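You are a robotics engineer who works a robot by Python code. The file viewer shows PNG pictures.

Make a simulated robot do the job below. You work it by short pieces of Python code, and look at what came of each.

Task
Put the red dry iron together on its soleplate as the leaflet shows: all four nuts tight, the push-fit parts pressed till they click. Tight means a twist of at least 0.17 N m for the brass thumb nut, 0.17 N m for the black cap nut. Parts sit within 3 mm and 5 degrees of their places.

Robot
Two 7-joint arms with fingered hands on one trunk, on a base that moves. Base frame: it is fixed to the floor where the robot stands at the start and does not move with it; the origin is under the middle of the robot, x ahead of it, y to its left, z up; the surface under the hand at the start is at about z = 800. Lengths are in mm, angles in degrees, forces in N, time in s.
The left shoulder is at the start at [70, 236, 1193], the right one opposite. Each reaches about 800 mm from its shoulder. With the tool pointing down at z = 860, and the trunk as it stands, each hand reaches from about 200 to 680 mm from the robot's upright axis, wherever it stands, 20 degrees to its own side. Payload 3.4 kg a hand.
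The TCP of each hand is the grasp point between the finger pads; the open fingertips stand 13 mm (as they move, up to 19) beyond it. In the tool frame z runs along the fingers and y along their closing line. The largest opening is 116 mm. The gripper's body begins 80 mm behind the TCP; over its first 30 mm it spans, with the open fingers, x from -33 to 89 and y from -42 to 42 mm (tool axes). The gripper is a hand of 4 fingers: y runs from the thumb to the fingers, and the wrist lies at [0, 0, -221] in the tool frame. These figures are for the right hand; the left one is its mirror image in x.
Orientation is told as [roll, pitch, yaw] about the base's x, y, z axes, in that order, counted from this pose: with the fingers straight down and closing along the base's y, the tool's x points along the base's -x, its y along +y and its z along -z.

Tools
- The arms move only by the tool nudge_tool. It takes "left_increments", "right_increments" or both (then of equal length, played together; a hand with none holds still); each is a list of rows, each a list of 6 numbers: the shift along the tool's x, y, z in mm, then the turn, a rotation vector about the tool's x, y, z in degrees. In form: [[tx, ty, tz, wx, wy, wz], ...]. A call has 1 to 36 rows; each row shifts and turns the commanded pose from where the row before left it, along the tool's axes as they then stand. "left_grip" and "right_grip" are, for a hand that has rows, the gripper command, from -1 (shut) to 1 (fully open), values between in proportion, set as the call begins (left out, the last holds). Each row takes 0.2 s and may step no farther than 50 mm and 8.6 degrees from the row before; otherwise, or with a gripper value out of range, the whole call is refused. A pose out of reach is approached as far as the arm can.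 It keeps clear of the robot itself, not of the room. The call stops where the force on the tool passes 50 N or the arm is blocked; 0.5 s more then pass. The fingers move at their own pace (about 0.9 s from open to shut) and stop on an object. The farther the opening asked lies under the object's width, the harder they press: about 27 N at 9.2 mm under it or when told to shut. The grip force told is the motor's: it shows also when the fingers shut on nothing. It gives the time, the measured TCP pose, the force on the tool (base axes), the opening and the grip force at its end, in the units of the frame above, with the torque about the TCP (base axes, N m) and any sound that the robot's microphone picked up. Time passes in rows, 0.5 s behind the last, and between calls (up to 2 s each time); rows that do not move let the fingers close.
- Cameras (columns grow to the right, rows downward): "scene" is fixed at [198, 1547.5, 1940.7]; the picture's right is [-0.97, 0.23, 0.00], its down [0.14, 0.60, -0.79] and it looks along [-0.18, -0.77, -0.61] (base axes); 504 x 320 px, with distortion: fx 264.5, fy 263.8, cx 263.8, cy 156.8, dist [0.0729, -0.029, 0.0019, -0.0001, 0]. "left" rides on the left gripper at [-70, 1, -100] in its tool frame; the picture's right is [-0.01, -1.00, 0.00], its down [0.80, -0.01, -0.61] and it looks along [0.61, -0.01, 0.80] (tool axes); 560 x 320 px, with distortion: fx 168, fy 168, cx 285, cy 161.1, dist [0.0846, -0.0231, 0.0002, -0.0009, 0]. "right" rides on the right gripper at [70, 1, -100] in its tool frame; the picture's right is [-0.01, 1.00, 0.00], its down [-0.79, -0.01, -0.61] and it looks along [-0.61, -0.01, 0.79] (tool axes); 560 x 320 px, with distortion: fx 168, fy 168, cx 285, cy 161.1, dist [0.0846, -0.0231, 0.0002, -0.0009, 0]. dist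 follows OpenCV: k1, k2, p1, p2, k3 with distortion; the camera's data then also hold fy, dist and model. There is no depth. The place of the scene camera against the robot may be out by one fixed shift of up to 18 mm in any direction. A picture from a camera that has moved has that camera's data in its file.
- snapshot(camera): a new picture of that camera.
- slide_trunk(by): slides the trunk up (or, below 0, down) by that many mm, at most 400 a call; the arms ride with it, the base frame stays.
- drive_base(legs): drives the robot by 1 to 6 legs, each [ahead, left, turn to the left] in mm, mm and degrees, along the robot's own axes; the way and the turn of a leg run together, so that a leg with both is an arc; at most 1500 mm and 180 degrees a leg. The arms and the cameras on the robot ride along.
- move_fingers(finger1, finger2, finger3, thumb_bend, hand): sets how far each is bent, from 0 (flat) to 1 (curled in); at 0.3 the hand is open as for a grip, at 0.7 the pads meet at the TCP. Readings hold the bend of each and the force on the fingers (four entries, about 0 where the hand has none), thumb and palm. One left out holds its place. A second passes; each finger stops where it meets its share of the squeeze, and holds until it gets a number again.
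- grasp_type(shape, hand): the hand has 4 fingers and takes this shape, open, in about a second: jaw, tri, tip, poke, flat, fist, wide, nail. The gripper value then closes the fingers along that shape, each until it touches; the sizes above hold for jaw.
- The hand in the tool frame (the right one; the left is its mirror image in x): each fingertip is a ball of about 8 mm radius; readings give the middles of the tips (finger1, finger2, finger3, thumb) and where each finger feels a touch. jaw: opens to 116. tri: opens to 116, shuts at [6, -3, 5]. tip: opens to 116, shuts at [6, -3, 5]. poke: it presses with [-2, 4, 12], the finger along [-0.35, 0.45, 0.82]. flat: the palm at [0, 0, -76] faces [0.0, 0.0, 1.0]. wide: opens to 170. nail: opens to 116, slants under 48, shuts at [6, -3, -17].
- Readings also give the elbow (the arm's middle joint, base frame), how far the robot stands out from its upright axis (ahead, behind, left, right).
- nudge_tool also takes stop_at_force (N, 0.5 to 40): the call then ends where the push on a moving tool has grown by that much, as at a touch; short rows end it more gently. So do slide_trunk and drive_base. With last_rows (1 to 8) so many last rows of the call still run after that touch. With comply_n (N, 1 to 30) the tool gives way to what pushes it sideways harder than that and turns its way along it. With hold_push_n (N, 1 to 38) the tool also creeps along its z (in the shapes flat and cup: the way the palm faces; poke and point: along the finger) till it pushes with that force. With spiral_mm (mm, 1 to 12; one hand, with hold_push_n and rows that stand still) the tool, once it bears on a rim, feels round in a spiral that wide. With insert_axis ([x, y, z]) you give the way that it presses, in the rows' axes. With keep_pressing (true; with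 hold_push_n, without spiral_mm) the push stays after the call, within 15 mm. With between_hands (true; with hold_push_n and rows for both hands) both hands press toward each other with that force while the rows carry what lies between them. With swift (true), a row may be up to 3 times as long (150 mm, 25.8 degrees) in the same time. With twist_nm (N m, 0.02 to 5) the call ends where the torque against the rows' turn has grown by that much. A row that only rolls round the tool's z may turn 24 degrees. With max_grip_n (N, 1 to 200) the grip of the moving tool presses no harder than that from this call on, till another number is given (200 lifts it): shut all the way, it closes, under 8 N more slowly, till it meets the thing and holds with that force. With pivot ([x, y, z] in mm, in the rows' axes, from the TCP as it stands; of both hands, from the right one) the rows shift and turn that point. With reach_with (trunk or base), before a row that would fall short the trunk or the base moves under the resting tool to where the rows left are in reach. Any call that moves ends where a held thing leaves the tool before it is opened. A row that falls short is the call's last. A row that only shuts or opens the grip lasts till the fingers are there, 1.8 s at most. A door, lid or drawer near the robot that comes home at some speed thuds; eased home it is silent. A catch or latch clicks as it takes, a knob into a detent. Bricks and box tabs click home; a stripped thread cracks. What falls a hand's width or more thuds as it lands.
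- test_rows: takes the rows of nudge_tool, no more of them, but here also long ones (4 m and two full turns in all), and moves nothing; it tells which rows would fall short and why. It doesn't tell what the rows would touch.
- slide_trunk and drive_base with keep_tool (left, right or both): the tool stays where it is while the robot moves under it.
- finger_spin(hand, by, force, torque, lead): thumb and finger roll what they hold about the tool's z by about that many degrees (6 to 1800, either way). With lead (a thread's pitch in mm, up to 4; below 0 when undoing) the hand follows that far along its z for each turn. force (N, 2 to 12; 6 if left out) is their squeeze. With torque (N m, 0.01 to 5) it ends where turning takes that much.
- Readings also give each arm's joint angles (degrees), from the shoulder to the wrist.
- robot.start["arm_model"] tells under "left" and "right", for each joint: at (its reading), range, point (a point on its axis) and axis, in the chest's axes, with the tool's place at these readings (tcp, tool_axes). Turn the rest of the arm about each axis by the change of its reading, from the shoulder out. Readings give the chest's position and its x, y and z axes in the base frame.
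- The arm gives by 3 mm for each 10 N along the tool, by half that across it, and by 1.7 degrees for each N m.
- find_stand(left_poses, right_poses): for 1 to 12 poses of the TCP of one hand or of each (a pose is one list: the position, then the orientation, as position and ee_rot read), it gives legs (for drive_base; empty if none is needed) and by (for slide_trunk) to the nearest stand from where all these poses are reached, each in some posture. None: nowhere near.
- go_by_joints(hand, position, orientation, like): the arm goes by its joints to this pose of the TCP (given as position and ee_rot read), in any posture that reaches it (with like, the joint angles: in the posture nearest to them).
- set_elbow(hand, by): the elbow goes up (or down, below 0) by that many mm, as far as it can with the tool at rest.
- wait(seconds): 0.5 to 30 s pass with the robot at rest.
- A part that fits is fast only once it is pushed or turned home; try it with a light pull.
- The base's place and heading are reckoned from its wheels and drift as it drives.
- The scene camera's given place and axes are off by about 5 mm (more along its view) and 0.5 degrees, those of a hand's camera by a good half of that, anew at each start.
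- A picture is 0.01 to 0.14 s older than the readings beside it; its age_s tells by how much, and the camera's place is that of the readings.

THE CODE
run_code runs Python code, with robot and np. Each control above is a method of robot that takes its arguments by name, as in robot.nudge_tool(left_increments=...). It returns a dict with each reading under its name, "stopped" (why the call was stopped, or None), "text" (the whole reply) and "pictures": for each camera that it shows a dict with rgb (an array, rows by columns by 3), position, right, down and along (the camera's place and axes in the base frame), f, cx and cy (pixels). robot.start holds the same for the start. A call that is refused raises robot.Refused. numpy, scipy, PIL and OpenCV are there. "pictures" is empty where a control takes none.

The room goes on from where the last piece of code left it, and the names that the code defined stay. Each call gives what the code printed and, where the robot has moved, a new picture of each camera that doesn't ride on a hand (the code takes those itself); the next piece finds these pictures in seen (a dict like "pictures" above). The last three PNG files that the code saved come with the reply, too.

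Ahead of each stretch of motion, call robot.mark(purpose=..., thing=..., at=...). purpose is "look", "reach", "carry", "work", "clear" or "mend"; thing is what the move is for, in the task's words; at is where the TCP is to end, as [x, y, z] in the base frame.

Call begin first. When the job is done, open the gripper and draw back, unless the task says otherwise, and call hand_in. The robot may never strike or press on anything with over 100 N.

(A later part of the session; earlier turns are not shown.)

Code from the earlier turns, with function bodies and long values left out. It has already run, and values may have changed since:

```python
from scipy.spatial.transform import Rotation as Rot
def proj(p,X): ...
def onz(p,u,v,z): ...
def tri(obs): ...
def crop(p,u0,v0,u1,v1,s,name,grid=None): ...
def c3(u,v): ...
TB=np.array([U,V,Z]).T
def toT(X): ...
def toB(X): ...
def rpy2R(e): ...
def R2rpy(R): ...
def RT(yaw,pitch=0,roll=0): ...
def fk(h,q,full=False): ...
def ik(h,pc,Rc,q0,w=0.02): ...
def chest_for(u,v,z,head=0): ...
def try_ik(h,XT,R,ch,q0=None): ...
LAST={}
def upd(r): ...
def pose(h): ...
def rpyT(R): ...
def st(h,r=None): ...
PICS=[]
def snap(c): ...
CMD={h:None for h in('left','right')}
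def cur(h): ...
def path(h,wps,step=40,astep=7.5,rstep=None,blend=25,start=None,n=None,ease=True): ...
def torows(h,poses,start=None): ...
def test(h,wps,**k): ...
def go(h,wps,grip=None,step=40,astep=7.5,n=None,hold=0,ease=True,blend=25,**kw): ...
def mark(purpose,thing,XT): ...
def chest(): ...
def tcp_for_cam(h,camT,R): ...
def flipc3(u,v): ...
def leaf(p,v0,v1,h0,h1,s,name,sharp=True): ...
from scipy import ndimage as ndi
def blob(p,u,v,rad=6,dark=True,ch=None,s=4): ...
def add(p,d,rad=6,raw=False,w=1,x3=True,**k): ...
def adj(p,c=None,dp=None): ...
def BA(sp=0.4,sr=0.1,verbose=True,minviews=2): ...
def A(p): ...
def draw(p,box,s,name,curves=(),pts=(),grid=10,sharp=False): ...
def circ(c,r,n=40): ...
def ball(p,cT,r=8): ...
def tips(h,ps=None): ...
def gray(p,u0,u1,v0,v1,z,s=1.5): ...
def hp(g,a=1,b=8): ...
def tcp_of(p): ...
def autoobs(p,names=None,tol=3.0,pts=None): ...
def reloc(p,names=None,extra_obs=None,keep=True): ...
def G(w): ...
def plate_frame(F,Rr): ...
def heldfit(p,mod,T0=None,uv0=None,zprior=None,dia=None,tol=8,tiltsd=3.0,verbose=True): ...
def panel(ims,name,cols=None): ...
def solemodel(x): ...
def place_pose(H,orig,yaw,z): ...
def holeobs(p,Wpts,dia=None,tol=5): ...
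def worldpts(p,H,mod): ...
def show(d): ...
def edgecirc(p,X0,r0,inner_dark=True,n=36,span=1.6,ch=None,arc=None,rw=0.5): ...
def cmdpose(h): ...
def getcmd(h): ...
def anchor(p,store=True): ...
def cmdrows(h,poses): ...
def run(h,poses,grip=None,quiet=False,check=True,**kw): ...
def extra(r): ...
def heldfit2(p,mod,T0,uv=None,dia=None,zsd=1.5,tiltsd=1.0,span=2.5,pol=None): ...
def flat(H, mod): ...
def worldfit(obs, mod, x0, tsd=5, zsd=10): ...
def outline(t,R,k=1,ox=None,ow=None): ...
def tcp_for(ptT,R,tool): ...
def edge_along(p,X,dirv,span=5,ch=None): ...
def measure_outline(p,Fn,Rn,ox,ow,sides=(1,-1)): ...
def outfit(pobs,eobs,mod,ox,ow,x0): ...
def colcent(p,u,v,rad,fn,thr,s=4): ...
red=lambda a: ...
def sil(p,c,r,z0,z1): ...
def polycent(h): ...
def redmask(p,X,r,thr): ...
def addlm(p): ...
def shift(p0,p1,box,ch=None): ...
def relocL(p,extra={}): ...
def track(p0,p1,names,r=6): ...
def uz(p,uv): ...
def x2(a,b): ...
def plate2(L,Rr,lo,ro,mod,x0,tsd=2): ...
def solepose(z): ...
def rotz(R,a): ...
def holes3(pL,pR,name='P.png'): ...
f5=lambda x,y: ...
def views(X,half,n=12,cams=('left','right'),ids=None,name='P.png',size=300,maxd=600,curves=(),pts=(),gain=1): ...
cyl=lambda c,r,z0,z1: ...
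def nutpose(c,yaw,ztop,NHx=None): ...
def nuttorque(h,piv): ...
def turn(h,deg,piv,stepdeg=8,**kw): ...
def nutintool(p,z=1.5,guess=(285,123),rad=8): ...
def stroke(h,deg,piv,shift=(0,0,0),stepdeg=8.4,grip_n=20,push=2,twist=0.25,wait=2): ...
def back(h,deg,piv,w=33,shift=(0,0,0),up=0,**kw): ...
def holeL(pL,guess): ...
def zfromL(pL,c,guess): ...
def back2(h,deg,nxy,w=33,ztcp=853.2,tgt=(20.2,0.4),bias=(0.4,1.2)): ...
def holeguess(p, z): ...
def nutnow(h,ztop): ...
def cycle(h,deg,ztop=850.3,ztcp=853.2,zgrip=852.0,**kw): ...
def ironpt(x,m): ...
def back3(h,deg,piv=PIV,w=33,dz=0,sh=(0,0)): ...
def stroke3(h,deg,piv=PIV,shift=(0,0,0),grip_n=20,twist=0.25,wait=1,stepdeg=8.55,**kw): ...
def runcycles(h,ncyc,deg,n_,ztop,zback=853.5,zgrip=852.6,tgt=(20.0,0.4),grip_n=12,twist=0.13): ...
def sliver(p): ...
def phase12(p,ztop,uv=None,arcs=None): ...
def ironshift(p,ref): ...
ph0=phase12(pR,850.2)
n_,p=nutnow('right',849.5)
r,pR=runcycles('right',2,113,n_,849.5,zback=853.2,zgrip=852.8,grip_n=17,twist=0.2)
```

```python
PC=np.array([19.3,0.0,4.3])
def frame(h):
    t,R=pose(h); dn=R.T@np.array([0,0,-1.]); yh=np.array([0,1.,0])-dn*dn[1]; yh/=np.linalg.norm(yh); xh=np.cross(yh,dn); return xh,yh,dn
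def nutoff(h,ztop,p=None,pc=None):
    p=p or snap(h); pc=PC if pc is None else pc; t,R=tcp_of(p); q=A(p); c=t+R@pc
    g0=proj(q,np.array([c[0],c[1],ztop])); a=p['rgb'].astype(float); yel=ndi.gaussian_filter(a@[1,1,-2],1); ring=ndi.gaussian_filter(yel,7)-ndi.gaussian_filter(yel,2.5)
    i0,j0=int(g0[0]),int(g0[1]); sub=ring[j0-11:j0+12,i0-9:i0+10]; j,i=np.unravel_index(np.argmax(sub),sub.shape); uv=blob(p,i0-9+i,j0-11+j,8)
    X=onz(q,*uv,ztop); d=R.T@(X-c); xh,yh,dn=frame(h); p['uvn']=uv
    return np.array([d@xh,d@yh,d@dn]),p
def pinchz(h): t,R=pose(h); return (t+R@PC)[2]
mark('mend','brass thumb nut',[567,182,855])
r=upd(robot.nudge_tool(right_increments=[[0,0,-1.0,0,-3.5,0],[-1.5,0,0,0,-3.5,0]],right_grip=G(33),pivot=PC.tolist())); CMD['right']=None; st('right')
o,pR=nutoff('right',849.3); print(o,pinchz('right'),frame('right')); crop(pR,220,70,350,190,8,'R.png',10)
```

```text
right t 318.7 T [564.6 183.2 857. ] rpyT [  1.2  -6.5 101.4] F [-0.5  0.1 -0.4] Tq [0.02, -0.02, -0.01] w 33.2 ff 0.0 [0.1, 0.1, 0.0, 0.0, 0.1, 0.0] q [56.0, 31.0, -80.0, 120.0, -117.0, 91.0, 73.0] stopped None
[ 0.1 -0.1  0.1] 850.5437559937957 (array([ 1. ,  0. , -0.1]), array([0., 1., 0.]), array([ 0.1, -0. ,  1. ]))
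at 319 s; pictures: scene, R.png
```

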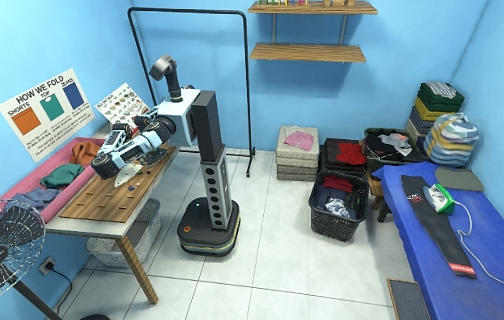

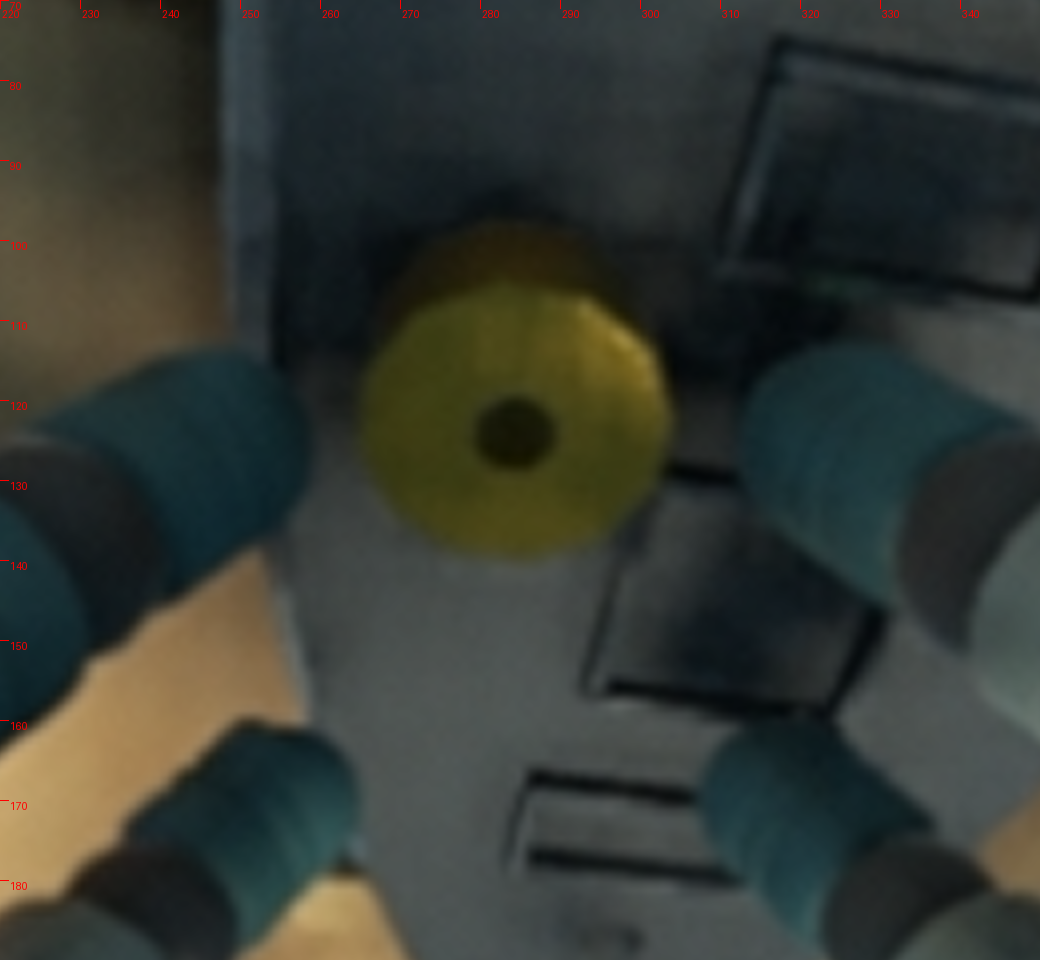

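```python
def yawof(h): R=TB.T@pose(h)[1]; return float(np.degrees(np.arctan2(R[1,1],R[0,1]))-90+90)%360-90
DPIV=np.array([1.0,-0.3])
def rotrows(h,deg,stepdeg=8.5):
    xh,yh,dn=frame(h); n=int(np.ceil(abs(deg)/stepdeg)); return [[0.,0.,0.,*(dn*deg/n)] for k in range(n)],(PC+DPIV[0]*xh+DPIV[1]*yh).tolist()
def stroke4(h,deg,off,zp,grip_n=16,twist=0.2,stepdeg=8.5,gain=0.6,wait=1,level=True,**kw):
    xh,yh,dn=frame(h); rows,piv=rotrows(h,deg,stepdeg); o=np.clip(np.array(off[:2])-[0.4,0.2],-3,3)*gain
    first=[*(o[0]*xh+o[1]*yh+(pinchz(h)-zp)*dn),-np.degrees(dn[1]) if level else 0,0,0]
    if level:
        d2=np.array([dn[0],0,dn[2]]); d2/=np.linalg.norm(d2); a=np.linalg.norm(rows[0][3:])*np.sign(deg); rows=[[0,0,0,*(d2*a)] for k in rows]
    rows=[first]+[[0.]*6]*wait+rows; rows=[[float(x) for x in r_] for r_ in rows]; y0=yawof(h)
    r=upd(robot.nudge_tool(**{h+'_increments':rows,h+'_grip':-1},pivot=piv,max_grip_n=grip_n,twist_nm=twist,**kw)); CMD[h]=None
    t,R=pose(h)
    print('STROKE t',LAST['clock'],'pinch',toT(t+R@PC),'yaw',round(yawof(h),1),'turned',round(y0-yawof(h),1),'F',toT(LAST[h+'_force']),'nut torque',nuttorque(h,PC),LAST[h+'_finger forces'],'q',np.round(LAST[h+'_joint angles']).tolist(),r['stopped']); extra(r); return r
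def back4(h,deg,zp,w=33):
    xh,yh,dn=frame(h); rows,piv=rotrows(h,-deg); rows[0][:3]=list((pinchz(h)-zp)*dn); rows=[[0.]*6]+[[float(x) for x in r_] for r_ in rows]
    r=upd(robot.nudge_tool(**{h+'_increments':rows,h+'_grip':G(w)},pivot=piv)); CMD[h]=None; t,R=pose(h)
    print('back pinch',toT(t+R@PC),'yaw',round(yawof(h),1),'F',toT(LAST[h+'_force']),LAST[h+'_finger forces'],r['stopped']); extra(r); return r
print(yawof('right'))
mark('work','brass thumb nut',[590,164,854])
r=stroke4('right',100,o,847.8)
o,pR=nutoff('right',849.3); print(o,LAST['right_touch']); crop(pR,220,70,350,190,8,'R.png',10)
```

```text
101.53586346795225
STROKE t 320.7 pinch [569.2 159.2 845.4] yaw 66.5 turned 35.0 F [-5.8 -6.4  0.5] nut torque 0.012 [16.1, 0.0, 0.1, 0.0, 14.3, 0.1] q [51.0, 31.0, -76.0, 121.0, -125.0, 94.0, 106.0] stopped in row 8 (right hand): the torque grew by the amount asked; the commanded pose is now the measured one
[-6.5  0.5 -3.3] [[16.9, 11.7, 4.3], None, None, [17.4, -11.3, 3.6]]
at 321 s; pictures: scene, R.png
```

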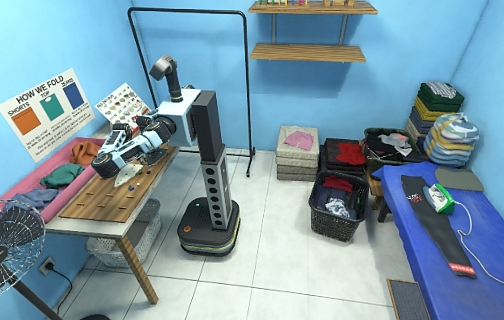

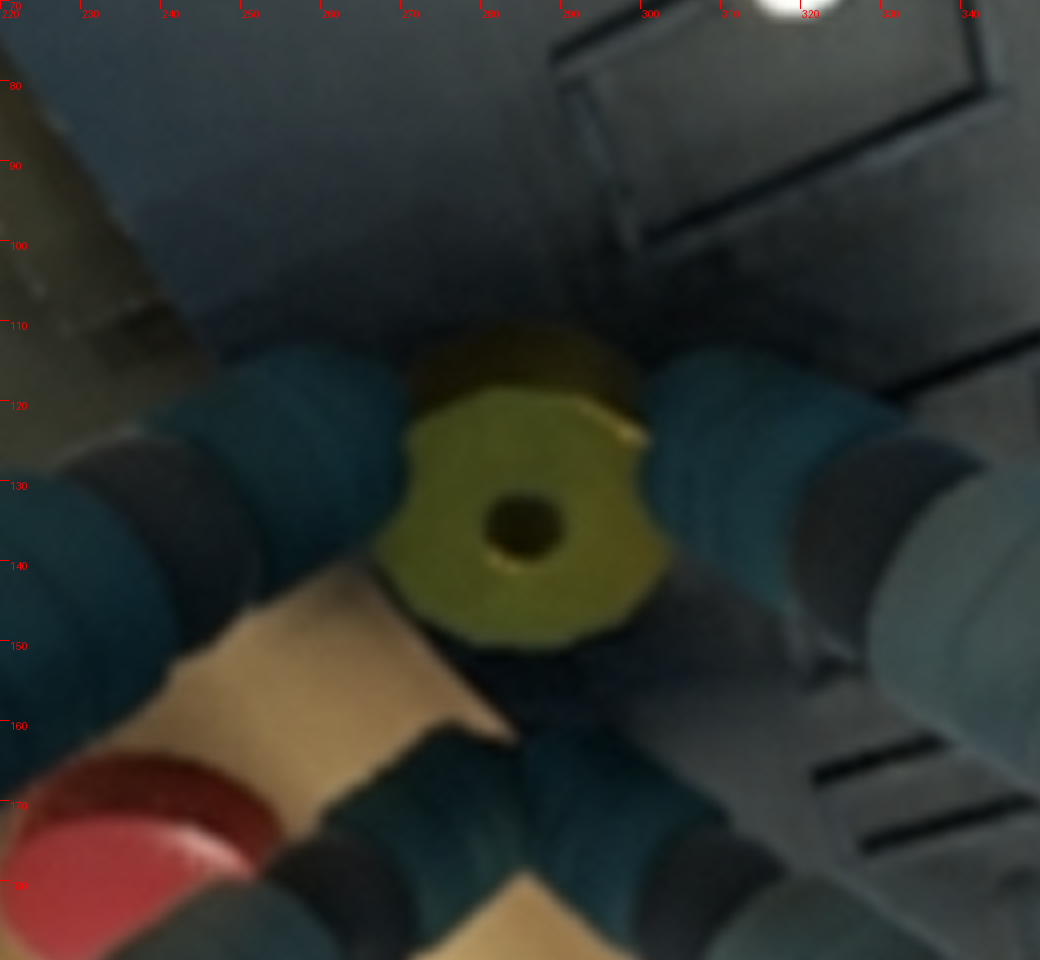

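```python
def Rtilt(yaw,tau=7): return RT(yaw)@Rot.from_euler('y',-tau,degrees=True).as_matrix()
def cmdpinch(h): pc,Rc=getcmd(h); return toT(pc+Rc@PC)
def abs_rows(h,seq):
    poses=[(toB(N)-R@PC,R) for N,R in seq]
    return torows(h,poses,start=getcmd(h))
print('cmd pinch',cmdpinch('right'))
mark('mend','brass thumb nut',[577,182,856])
Ncmd=np.array([570.0,163.8,849.8]); R=Rtilt(67)
c0=cmdpinch('right')
rows=abs_rows('right',[(c0,getcmd('right')[1]),((c0+Ncmd)/2+[0,0,1],R),(Ncmd,R)])
r=upd(robot.nudge_tool(right_increments=rows,right_grip=G(33))); CMD['right']=None; st('right')
o,pR=nutoff('right',849.3); t,Rr=pose('right'); print(o,'pinch',toT(t+Rr@PC),'cmd',cmdpinch('right')); crop(pR,220,70,350,190,8,'R.png',10)
pL=snap('left'); panel([crop(PICS[155],245,185,305,245,12,None,5),crop(pL,245,185,305,245,12,None,5)],'L.png')
```

```text
cmd pinch [568.9 162.2 846.3]
right t 323.8 T [578.1 179.2 855.9] rpyT [-0.2 -6.8 67. ] F [ 0.3  0.7 -0.4] Tq [-0.02, -0.03, -0.01] w 32.6 ff 0.1 [0.0, 0.0, 0.0, 0.1, 0.0, 0.0] q [51.0, 31.0, -76.0, 122.0, -125.0, 94.0, 106.0] stopped None
[-2.8  1.2  0.6] pinch [570.8 162.1 849.3] cmd [570.3 162.9 849.5]
at 324 s; pictures: scene, R.png, L.png
```

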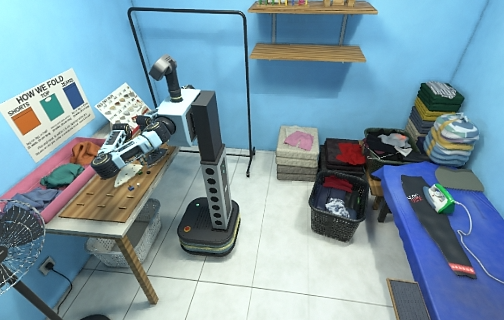

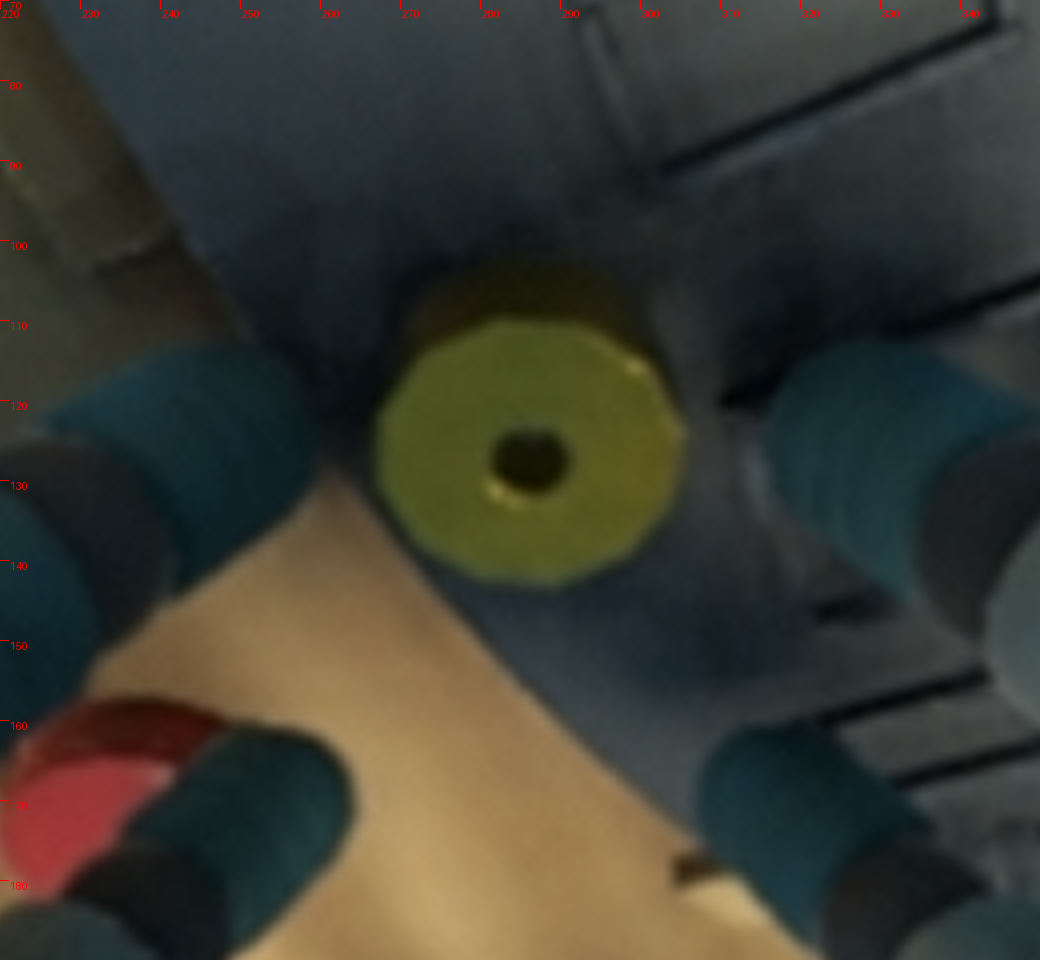

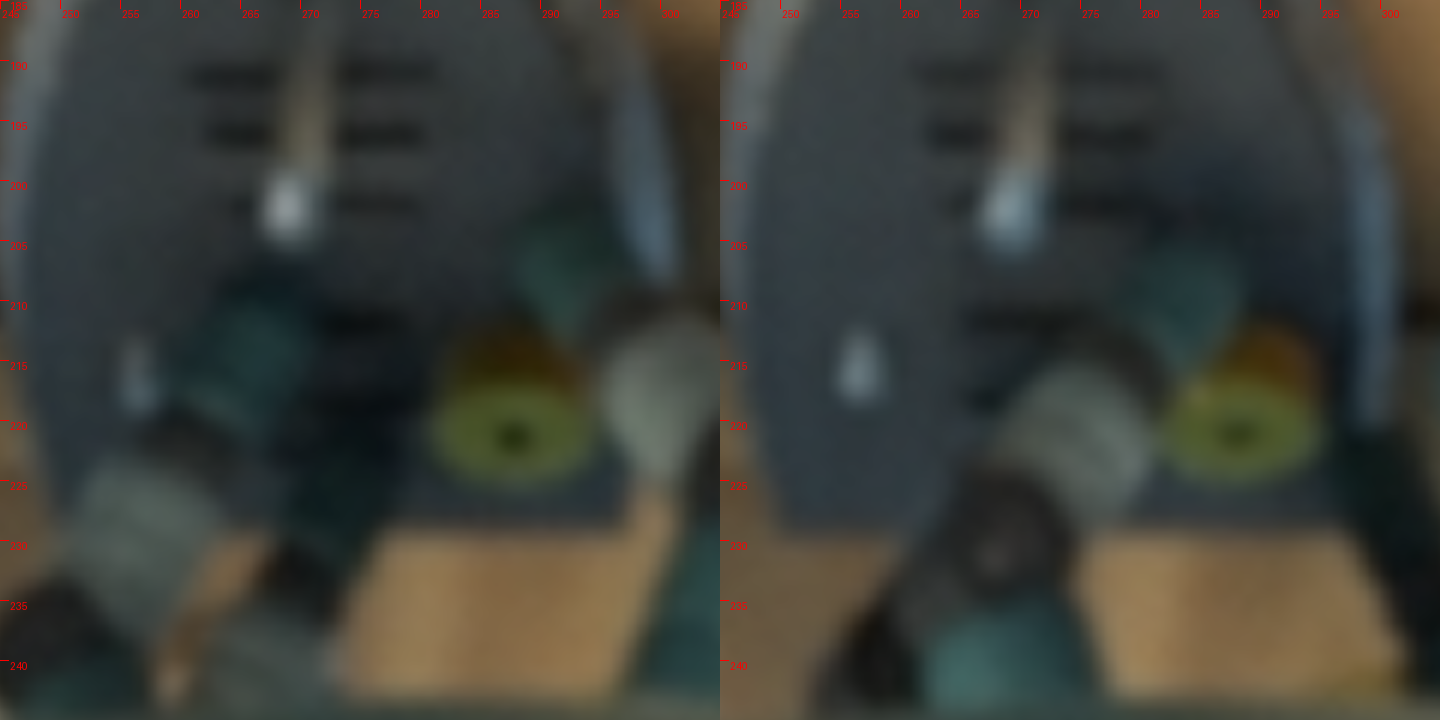

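```python
NB=np.array([570.0,165.3,850.0])
def Nof(N,yaw,yaws=(110,-2),d=(1.2,0,0)):
    w=np.clip((yaws[0]-yaw)/(yaws[0]-yaws[1]),0,1); return N+(w-0.4)*np.array(d)
def swing(h,N,y0,y1,grip,wait=1,stepdeg=8.5,dz=0,tau=7,Nf=Nof,**kw):
    n=int(np.ceil(abs(y1-y0)/stepdeg)); up=np.array([0,0,dz])
    seq=[(Nf(N,y0)+up,Rtilt(y0,tau))]*(1+wait)+[(Nf(N,y)+up,Rtilt(y,tau)) for y in np.linspace(y0,y1,n+1)[1:]]
    if grip>-1:
        pc,Rc=getcmd(h); seq[0]=(toT(pc+Rc@PC),Rc)
    rows=abs_rows(h,seq); ya=yawof(h)
    r=upd(robot.nudge_tool(**{h+'_increments':rows,h+'_grip':grip},**kw)); CMD[h]=None; t,R=pose(h)
    print('STROKE' if grip==-1 else 'back','t',LAST['clock'],'pinch',toT(t+R@PC),'yaw',round(yawof(h),1),'turned',round(ya-yawof(h),1),'F',toT(LAST[h+'_force']),'nut torque',nuttorque(h,PC),LAST[h+'_finger forces'],'q',np.round(LAST[h+'_joint angles']).tolist(),r['stopped']); extra(r); return r
mark('work','brass thumb nut',[590,165,856])
r=swing('right',NB,67,0,-1,wait=2,max_grip_n=14,twist_nm=0.2)
o,pR=nutoff('right',849.2); print(o,LAST['right_touch']); crop(pR,220,70,350,190,8,'R.png',10)
```

```text
STROKE t 326.7 pinch [572.2 165.6 854.2] yaw -0.5 turned 67.5 F [ 4.  -0.   6.1] nut torque 0.02 [11.2, 0.0, 0.1, 0.0, 14.3, 0.1] q [41.0, 26.0, -67.0, 121.0, -137.0, 106.0, 168.0] None
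[0.5 4.4 3.2] [[21.7, 10.3, 10.0], None, None, [20.0, -14.4, 9.8]]
at 327 s; pictures: scene, R.png
```

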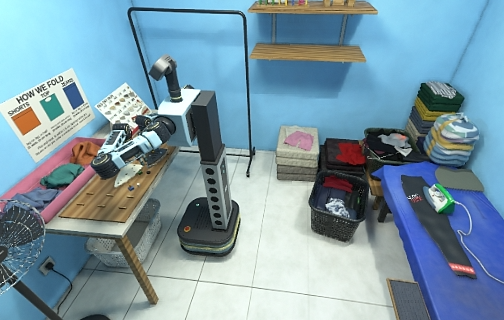

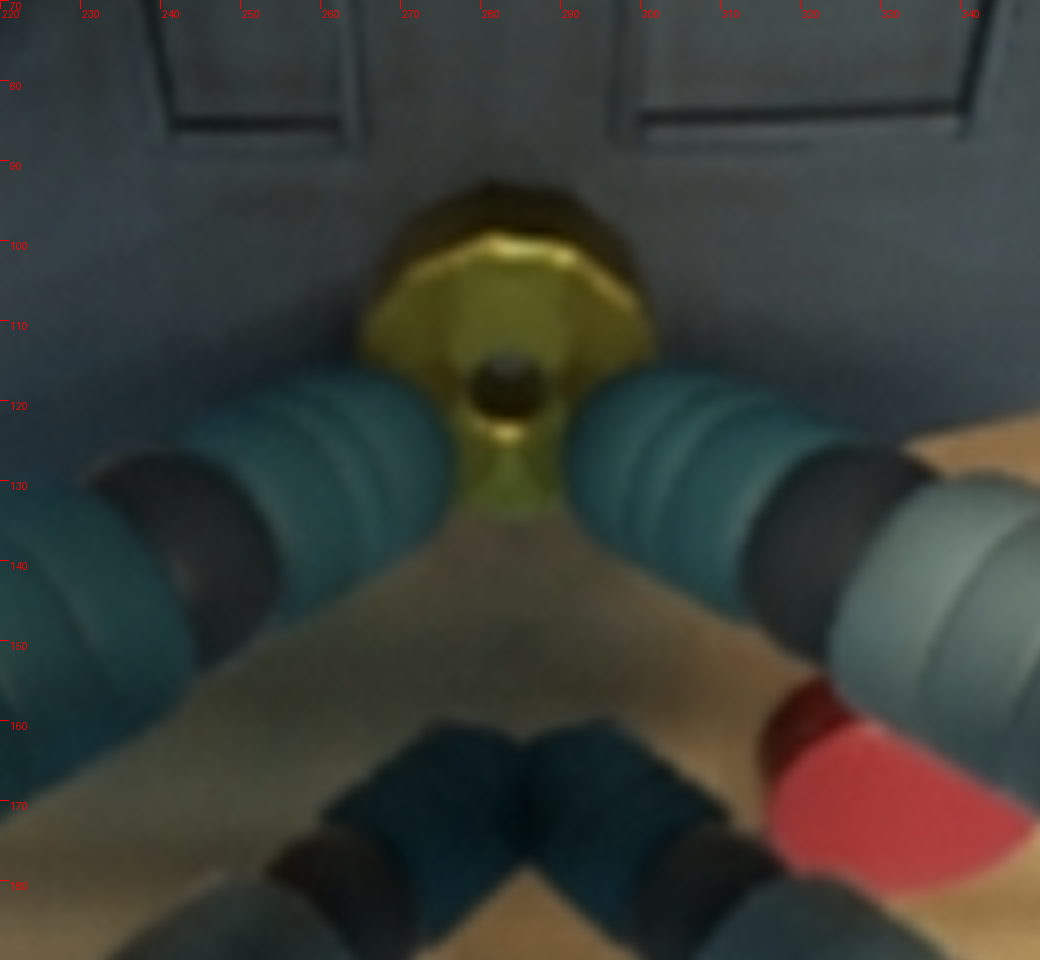

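```python
NB=np.array([570.0,164.6,848.8])
r=swing('right',NB,0,108,G(33),wait=1)
o,pR=nutoff('right',849.3); print(o); crop(pR,220,70,350,190,8,'R.png',10)
pL=snap('left'); uv=blob(pL,287.7,221.3,2.6); sh=ironshift(pL,PICS[116]); print(np.round(uv,2),np.round(sh,2),'rel',round(uv[1]-0.6*sh[0],2))
```

```text
back t 331.8 pinch [569.1 165.7 848.3] yaw 108.0 turned -108.5 F [-0.3 -1.1  0.2] nut torque 0.002 [0.0, 0.1, 0.0, 0.0, 0.1, 0.0] q [55.0, 32.0, -80.0, 121.0, -117.0, 90.0, 66.0] None
[ 3.4  0.6 -1.8]
[287.1 222.4] [-0.3 -0.5  2.9] rel 222.59
at 332 s; pictures: scene, R.png
```

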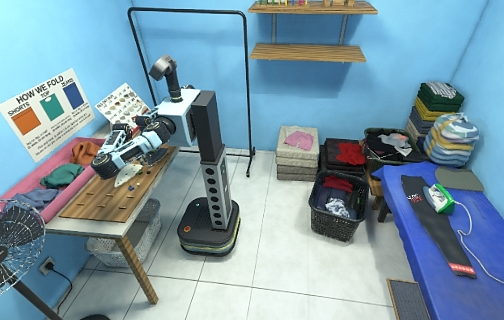

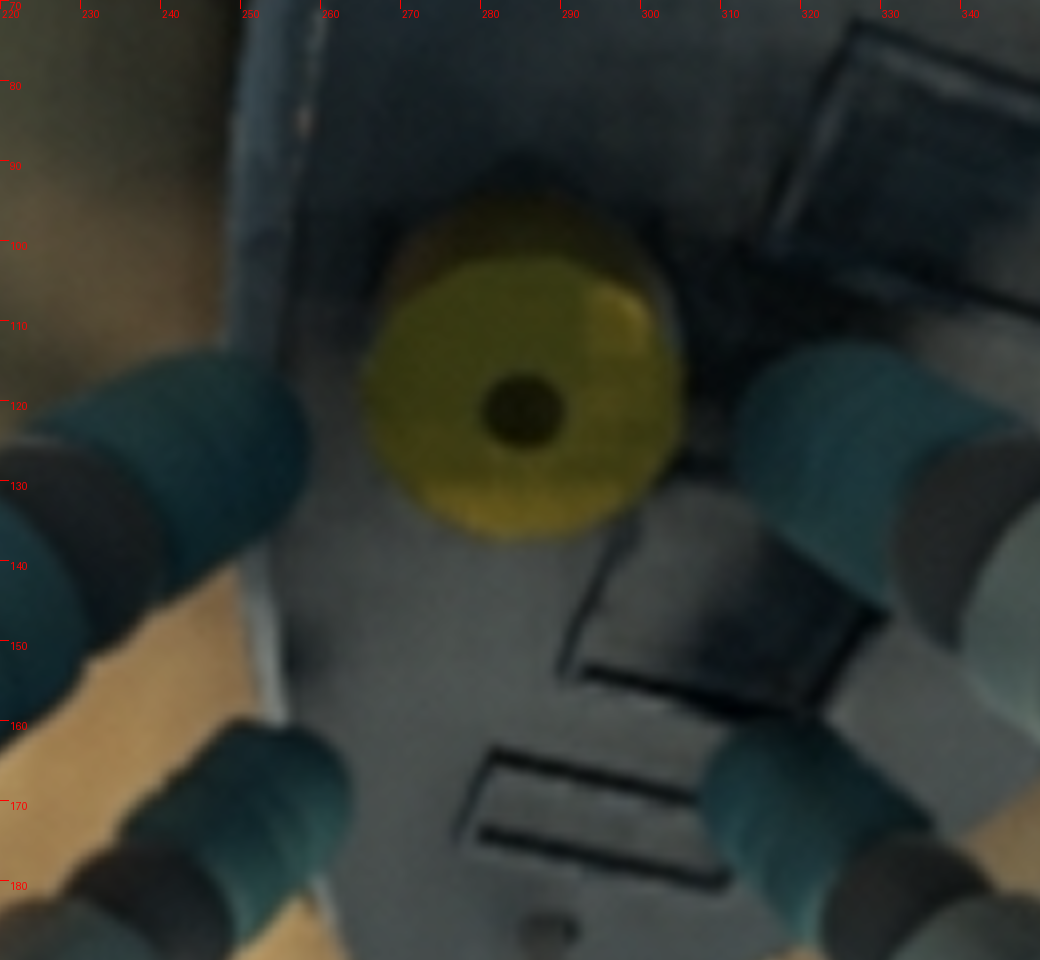

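```python
NB=np.array([570.2,162.3,848.8])
r=swing('right',NB,108,0,-1,wait=2,max_grip_n=11,twist_nm=0.25)
o,pR=nutoff('right',849.5); print(o,LAST['right_touch'],LAST['right_fingertips']); crop(pR,220,70,350,190,8,'R.png',10)
```

```text
STROKE t 335.6 pinch [570.6 160.9 848.4] yaw 0.1 turned 107.9 F [-1.3 -2.8 -0.4] nut torque 0.027 [8.8, 0.0, 0.0, 0.0, 11.8, 0.1] q [41.0, 27.0, -68.0, 121.0, -137.0, 105.0, 167.0] None
[ 0.8  1.2 -1.4] [[19.7, 12.1, 3.7], None, None, [18.1, -11.4, 5.1]] [[18.5, 16.8, 3.6], [-19.1, 5.1, 3.1], [-18.8, -6.3, 2.4], [18.1, -17.8, 5.8]]
at 336 s; pictures: scene, R.png
```

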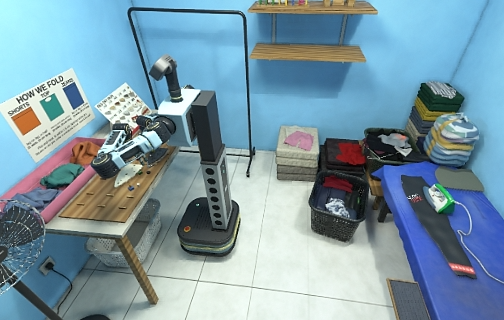

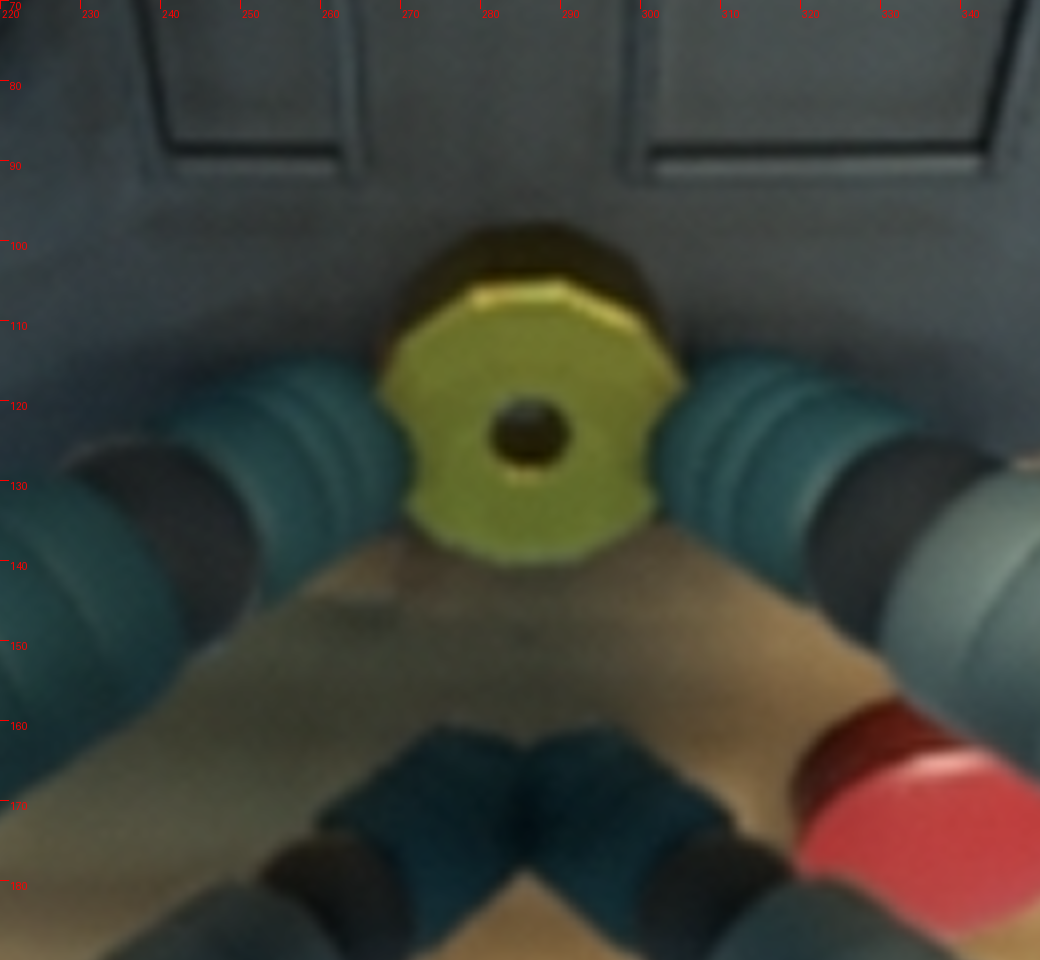

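```python
def worldoff(h,o):
    xh,yh,dn=frame(h); return toT(pose(h)[1]@(o[0]*xh+o[1]*yh))
def height():
    pL=snap('left'); uv=blob(pL,287.4,222,2.6); sh=ironshift(pL,PICS[116]); print('   shift',round(sh[0],2),'top z',round(852.3-(223.67-(uv[1]-0.6*sh[0]))/0.5,2))
def cyc(h,N,y0,y1,ztop,ncyc,grip_n=11,twist=0.25,meas=None,Nf=Nof,tau=7,tq=0.1):
    for k in range(ncyc):
        swing(h,N,y1,y0,G(33),wait=0,Nf=Nf,tau=tau)
        o,p=nutoff(h,ztop); w=worldoff(h,o-[0.5,0.2,0]); print('   start off',o)
        if meas: meas()
        assert np.hypot(*o[:2])<5
        if np.hypot(*w[:2])>0.8: N[:2]+=0.6*w[:2]
        r=swing(h,N,y0,y1,-1,wait=1,max_grip_n=grip_n,twist_nm=twist,Nf=Nf,tau=tau)
        o,p=nutoff(h,ztop); print('   end off',o,LAST[h+'_touch'])
        if r['stopped'] or nuttorque(h,PC)>tq: break
    return r,p
r,pR=cyc('right',NB,108,0,849.5,3,meas=height); crop(pR,220,70,350,190,8,'R.png',10)
```

```text
back t 339.7 pinch [570.7 164.5 849.2] yaw 108.1 turned -108.0 F [0.4 0.8 0.4] nut torque -0.013 [0.0, 0.1, 0.0, 0.1, 0.1, 0.1] q [55.0, 32.0, -80.0, 120.0, -117.0, 90.0, 66.0] None
   start off [0.4 2.  0.4]
   shift -0.53 top z 849.45
STROKE t 343.3 pinch [570.8 162.3 848.2] yaw -0.4 turned 108.5 F [ 5.3  2.1 -0.8] nut torque 0.029 [10.0, 0.0, 0.0, 0.0, 9.7, 0.0] q [41.0, 27.0, -68.0, 122.0, -137.0, 105.0, 168.0] None
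   end off [ 1.   0.5 -0.9] [[20.0, 12.3, 4.5], None, None, [20.2, -13.0, 3.5]]
back t 348.7 pinch [568.9 160.6 848.6] yaw 108.0 turned -108.4 F [-0.2  0.5  0.3] nut torque 0.01 [0.1, 0.0, 0.0, 0.0, 0.0, 0.0] q [55.0, 32.0, -80.0, 121.0, -117.0, 90.0, 66.0] None
   start off [ 0.  -0.  -0.5]
   shift -0.47 top z 849.39
STROKE t 352.9 pinch [570.1 161.7 847.4] yaw 0.2 turned 107.8 F [ 2.5 -1.1 -0.4] nut torque 0.07 [9.3, 0.1, 0.0, 0.1, 10.8, 0.0] q [41.0, 27.0, -68.0, 121.0, -136.0, 105.0, 167.0] None
   end off [ 2.2 -0.1 -2.3] [[19.9, 11.1, 3.8], None, None, [19.1, -12.4, 3.7]]
back t 357.0 pinch [569.4 161.6 848.1] yaw 108.3 turned -108.1 F [-0.7 -0.2 -0.2] nut torque 0.043 [0.1, 0.0, 0.0, 0.0, 0.0, 0.0] q [56.0, 32.0, -80.0, 121.0, -117.0, 90.0, 66.0] None
   start off [ 1.3  0.8 -2.1]
   shift -0.32 top z 849.02
STROKE t 360.7 pinch [570.  161.8 849. ] yaw -0.1 turned 108.4 F [ 0.1 -0.3  3.8] nut torque 0.035 [10.1, 0.1, 0.0, 0.0, 10.4, 0.0] q [41.0, 27.0, -68.0, 122.0, -137.0, 105.0, 168.0] None
   end off [ 0.3 -0.1 -2.2] [[18.2, 10.4, 3.7], None, None, [18.5, -12.3, 4.1]]
at 361 s; pictures: scene, R.png
```

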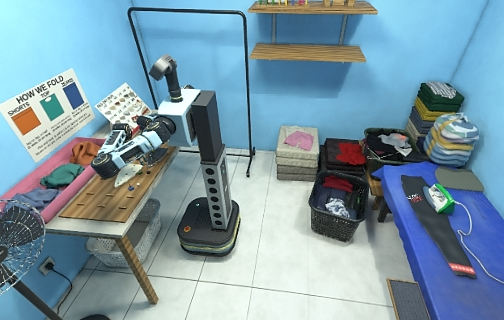

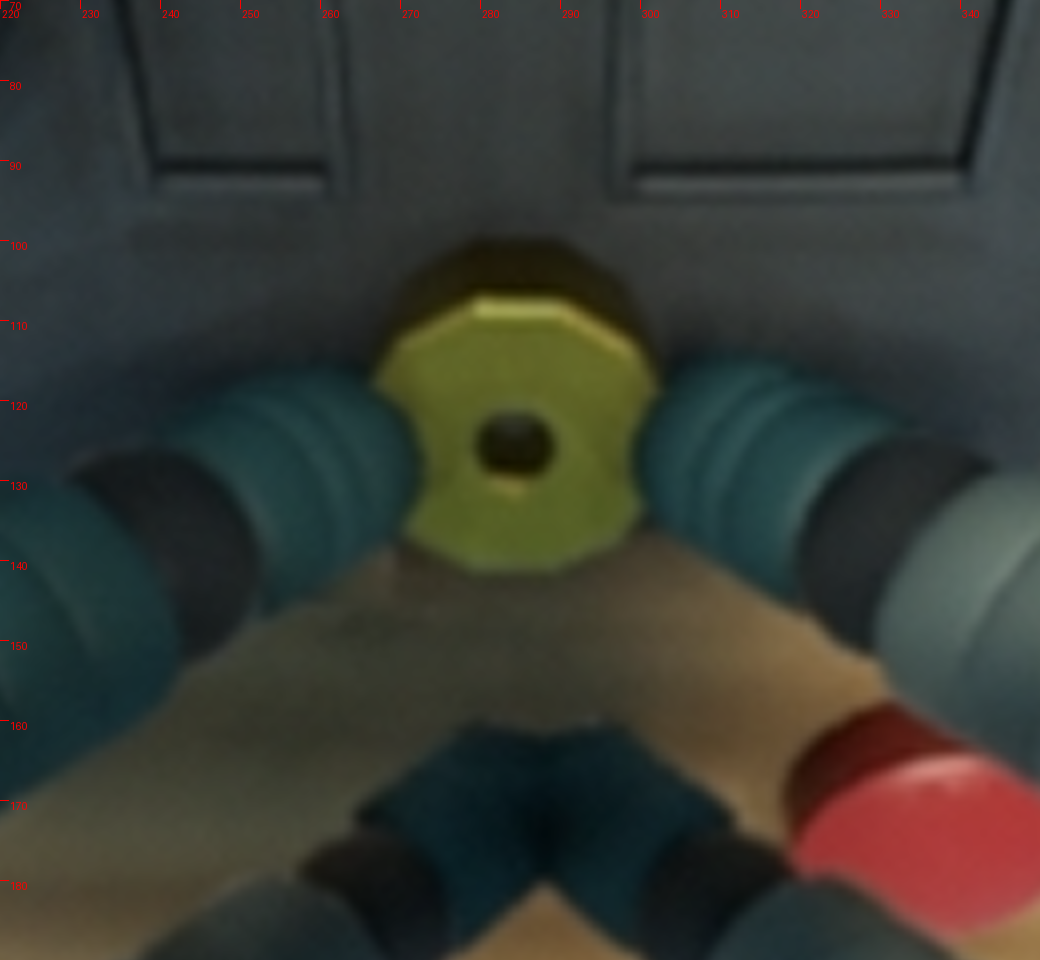

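```python
NB[2]=848.5
r,pR=cyc('right',NB,108,0,848.8,3,meas=height); crop(pR,220,70,350,190,8,'R.png',10)
```

```text
back t 364.8 pinch [566.5 161.8 848.2] yaw 108.1 turned -108.2 F [ 0.6 -0.5 -0.3] nut torque -0.038 [0.0, 0.0, 0.0, 0.0, 0.0, 0.0] q [56.0, 32.0, -80.0, 121.0, -117.0, 90.0, 67.0] None
   start off [ 0.8 -1.  -0.8]
   shift -0.27 top z 849.15
STROKE t 368.4 pinch [571.4 161.5 849.9] yaw -0.2 turned 108.3 F [3.2 0.9 2.7] nut torque 0.046 [4.3, 0.1, 0.1, 0.0, 4.1, 0.0] q [41.0, 27.0, -68.0, 122.0, -136.0, 105.0, 168.0] None
   end off [0.4 0.3 1.9] [[20.0, 11.5, 4.6], None, None, [20.2, -13.3, 5.2]]
back t 373.2 pinch [568.7 161.8 848.5] yaw 108.0 turned -108.2 F [-0.   0.1  0.1] nut torque 0.07 [0.0, 0.1, 0.0, 0.0, 0.1, 0.0] q [56.0, 32.0, -80.0, 121.0, -117.0, 90.0, 67.0] None
   start off [ 0.8  0.3 -0.4]
   shift -0.32 top z 848.83
STROKE t 376.9 pinch [572.4 161.3 850.8] yaw -0.3 turned 108.3 F [ 3.9 -1.8  6.6] nut torque 0.007 [5.1, 0.1, 0.0, 0.1, 6.4, 0.0] q [42.0, 27.0, -68.0, 122.0, -136.0, 106.0, 168.0] None
   end off [1.5 0.6 1.8] [[19.0, 10.3, 7.0], None, None, [19.6, -12.0, 7.5]]
back t 382.2 pinch [570.3 160.7 847.9] yaw 107.9 turned -108.2 F [ 0.5 -0.7 -0.7] nut torque 0.026 [0.0, 0.0, 0.1, 0.0, 0.1, 0.1] q [56.0, 32.0, -80.0, 120.0, -116.0, 90.0, 66.0] None
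   start off [ 0.   1.3 -1.5]
   shift -0.35 top z 849.04
STROKE t 385.8 pinch [571.3 161.8 850.2] yaw -0.0 turned 107.9 F [-0.2  0.7  4.5] nut torque 0.073 [8.2, 0.0, 0.0, 0.0, 7.4, 0.1] q [42.0, 27.0, -68.0, 122.0, -136.0, 105.0, 168.0] None
   end off [0.4 0.1 1.6] [[19.1, 11.6, 6.0], None, None, [19.2, -11.9, 6.3]]
at 386 s; pictures: scene, R.png
```

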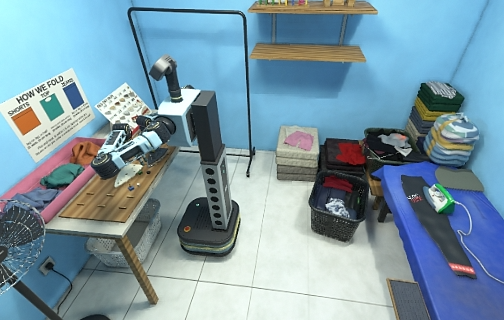

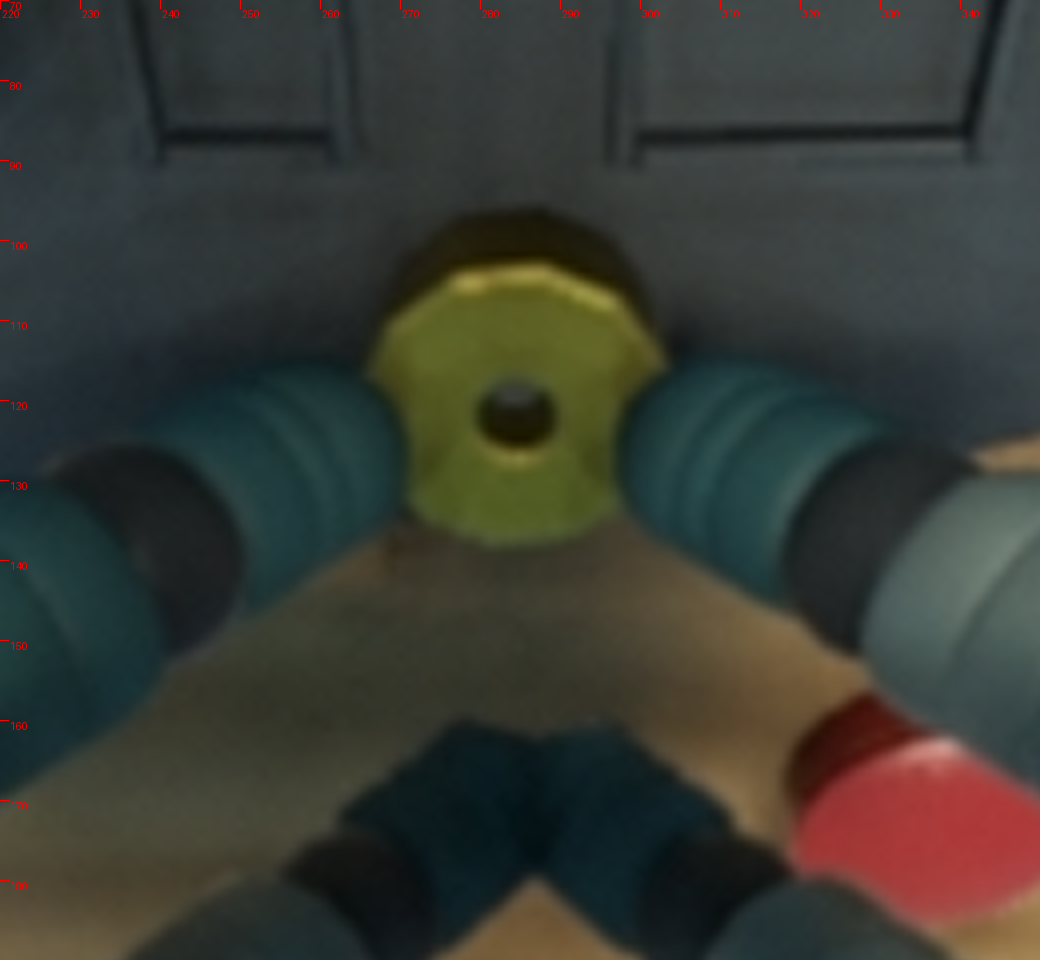

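```python
for p in PICS[163:]:
    if p['cam']=='right' and 'uvn' in p:
        print(p['id'],[float(x) for x in phase12(p,849.2,uv=p['uvn'])])
```

```text
163 [66.6, 15.5, 8.9, 0.13]
164 [67.2, 17.5, 10.3, 0.14]
code138:8: RuntimeWarning: invalid value encountered in scalar divide
  ths.append(th); rs_.append((rs*ww).sum()/ww.sum())
166 [-0.4, nan, nan, nan]
167 [108.0, 5.4, 17.4, 0.1]
169 [0.1, 18.1, 18.1, 0.11]
170 [108.2, 18.7, 0.6, 0.1]
172 [-0.3, 17.6, 17.9, 0.12]
173 [108.0, 16.7, 28.7, 0.12]
175 [0.1, 23.0, 22.8, 0.11]
176 [108.4, 23.2, 4.9, 0.17]
178 [-0.2, 12.0, 12.1, 0.09]
179 [108.0, 15.5, 27.5, 0.12]
181 [-0.2, 13.4, 13.7, 0.1]
182 [108.1, 13.7, 25.6, 0.09]
184 [-0.4, 19.9, 20.3, 0.11]
185 [107.8, 20.7, 2.9, 0.11]
187 [-0.1, 21.6, 21.7, 0.11]
at 386 s; pictures: none, as the robot has not moved
```

```python
swing('right',NB,0,17,G(33),wait=0,dz=-3.0)
o,pR=nutoff('right',849.0); print(o,[float(x) for x in phase12(pR,849,uv=pR['uvn'])],LAST['right_finger forces'])
crop(pR,220,70,350,190,8,'R.png',10)
```

```text
back t 388.4 pinch [569.5 163.  844.7] yaw 17.0 turned -17.0 F [-0.2 -0.6  0.3] nut torque 0.0 [0.0, 0.0, 0.1, 0.1, 0.0, 0.0] q [44.0, 29.0, -71.0, 121.0, -134.0, 101.0, 153.0] None
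[-0.3 -0.2 -2.3] [16.8, 20.3, 3.6, 0.08] [0.0, 0.0, 0.1, 0.1, 0.0, 0.0]
at 388 s; pictures: scene, R.png
```

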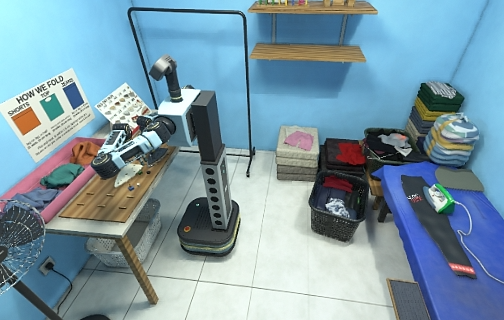

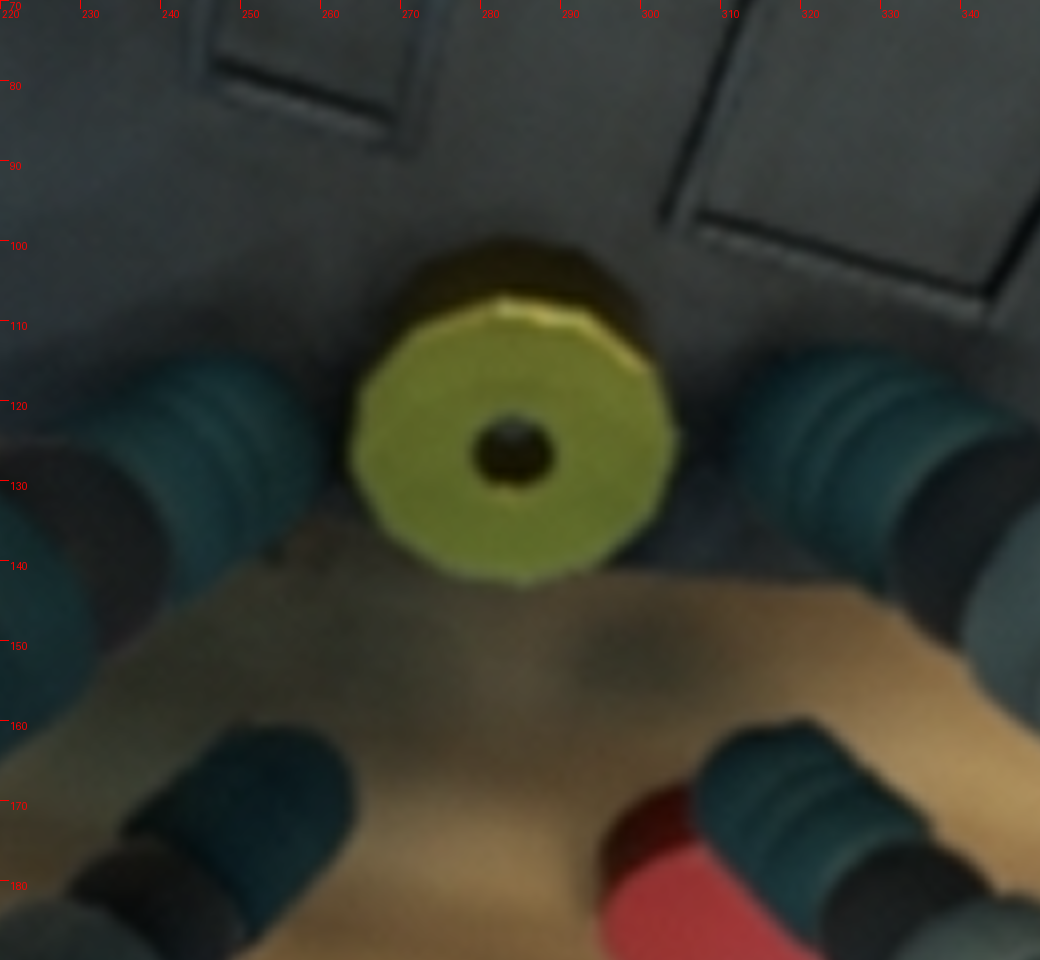

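```python
r=swing('right',NB,17,-3,-1,wait=3,stepdeg=2.5,dz=-3.0,max_grip_n=200,twist_nm=0.3)
o,pR=nutoff('right',849.0); print(o,[float(x) for x in phase12(pR,849,uv=pR['uvn'])],LAST['right_touch'],LAST['right_fingertips'],toT(LAST['right_torque']).tolist(),LAST['right_torque'])
crop(pR,220,70,350,190,8,'R.png',10)
```

```text
STROKE t 391.8 pinch [569.5 161.5 844.3] yaw -2.5 turned 19.5 F [-0.4  1.3  0.5] nut torque 0.143 [24.9, 0.1, 0.1, 0.0, 23.4, 0.0] q [41.0, 27.0, -68.0, 121.0, -137.0, 105.0, 170.0] None
[ 0.2  0.2 -4.2] [-2.5, 19.3, 21.8, 0.13] [[18.6, 10.9, 3.8], None, None, [18.4, -11.7, 3.4]] [[19.5, 14.8, 3.8], [-18.4, 4.5, 2.5], [-19.5, -4.1, 2.6], [18.2, -15.7, 3.5]] [0.052518502997283806, -0.05515257784477795, 0.12] [0.03, -0.07, 0.12]
at 392 s; pictures: scene, R.png
```

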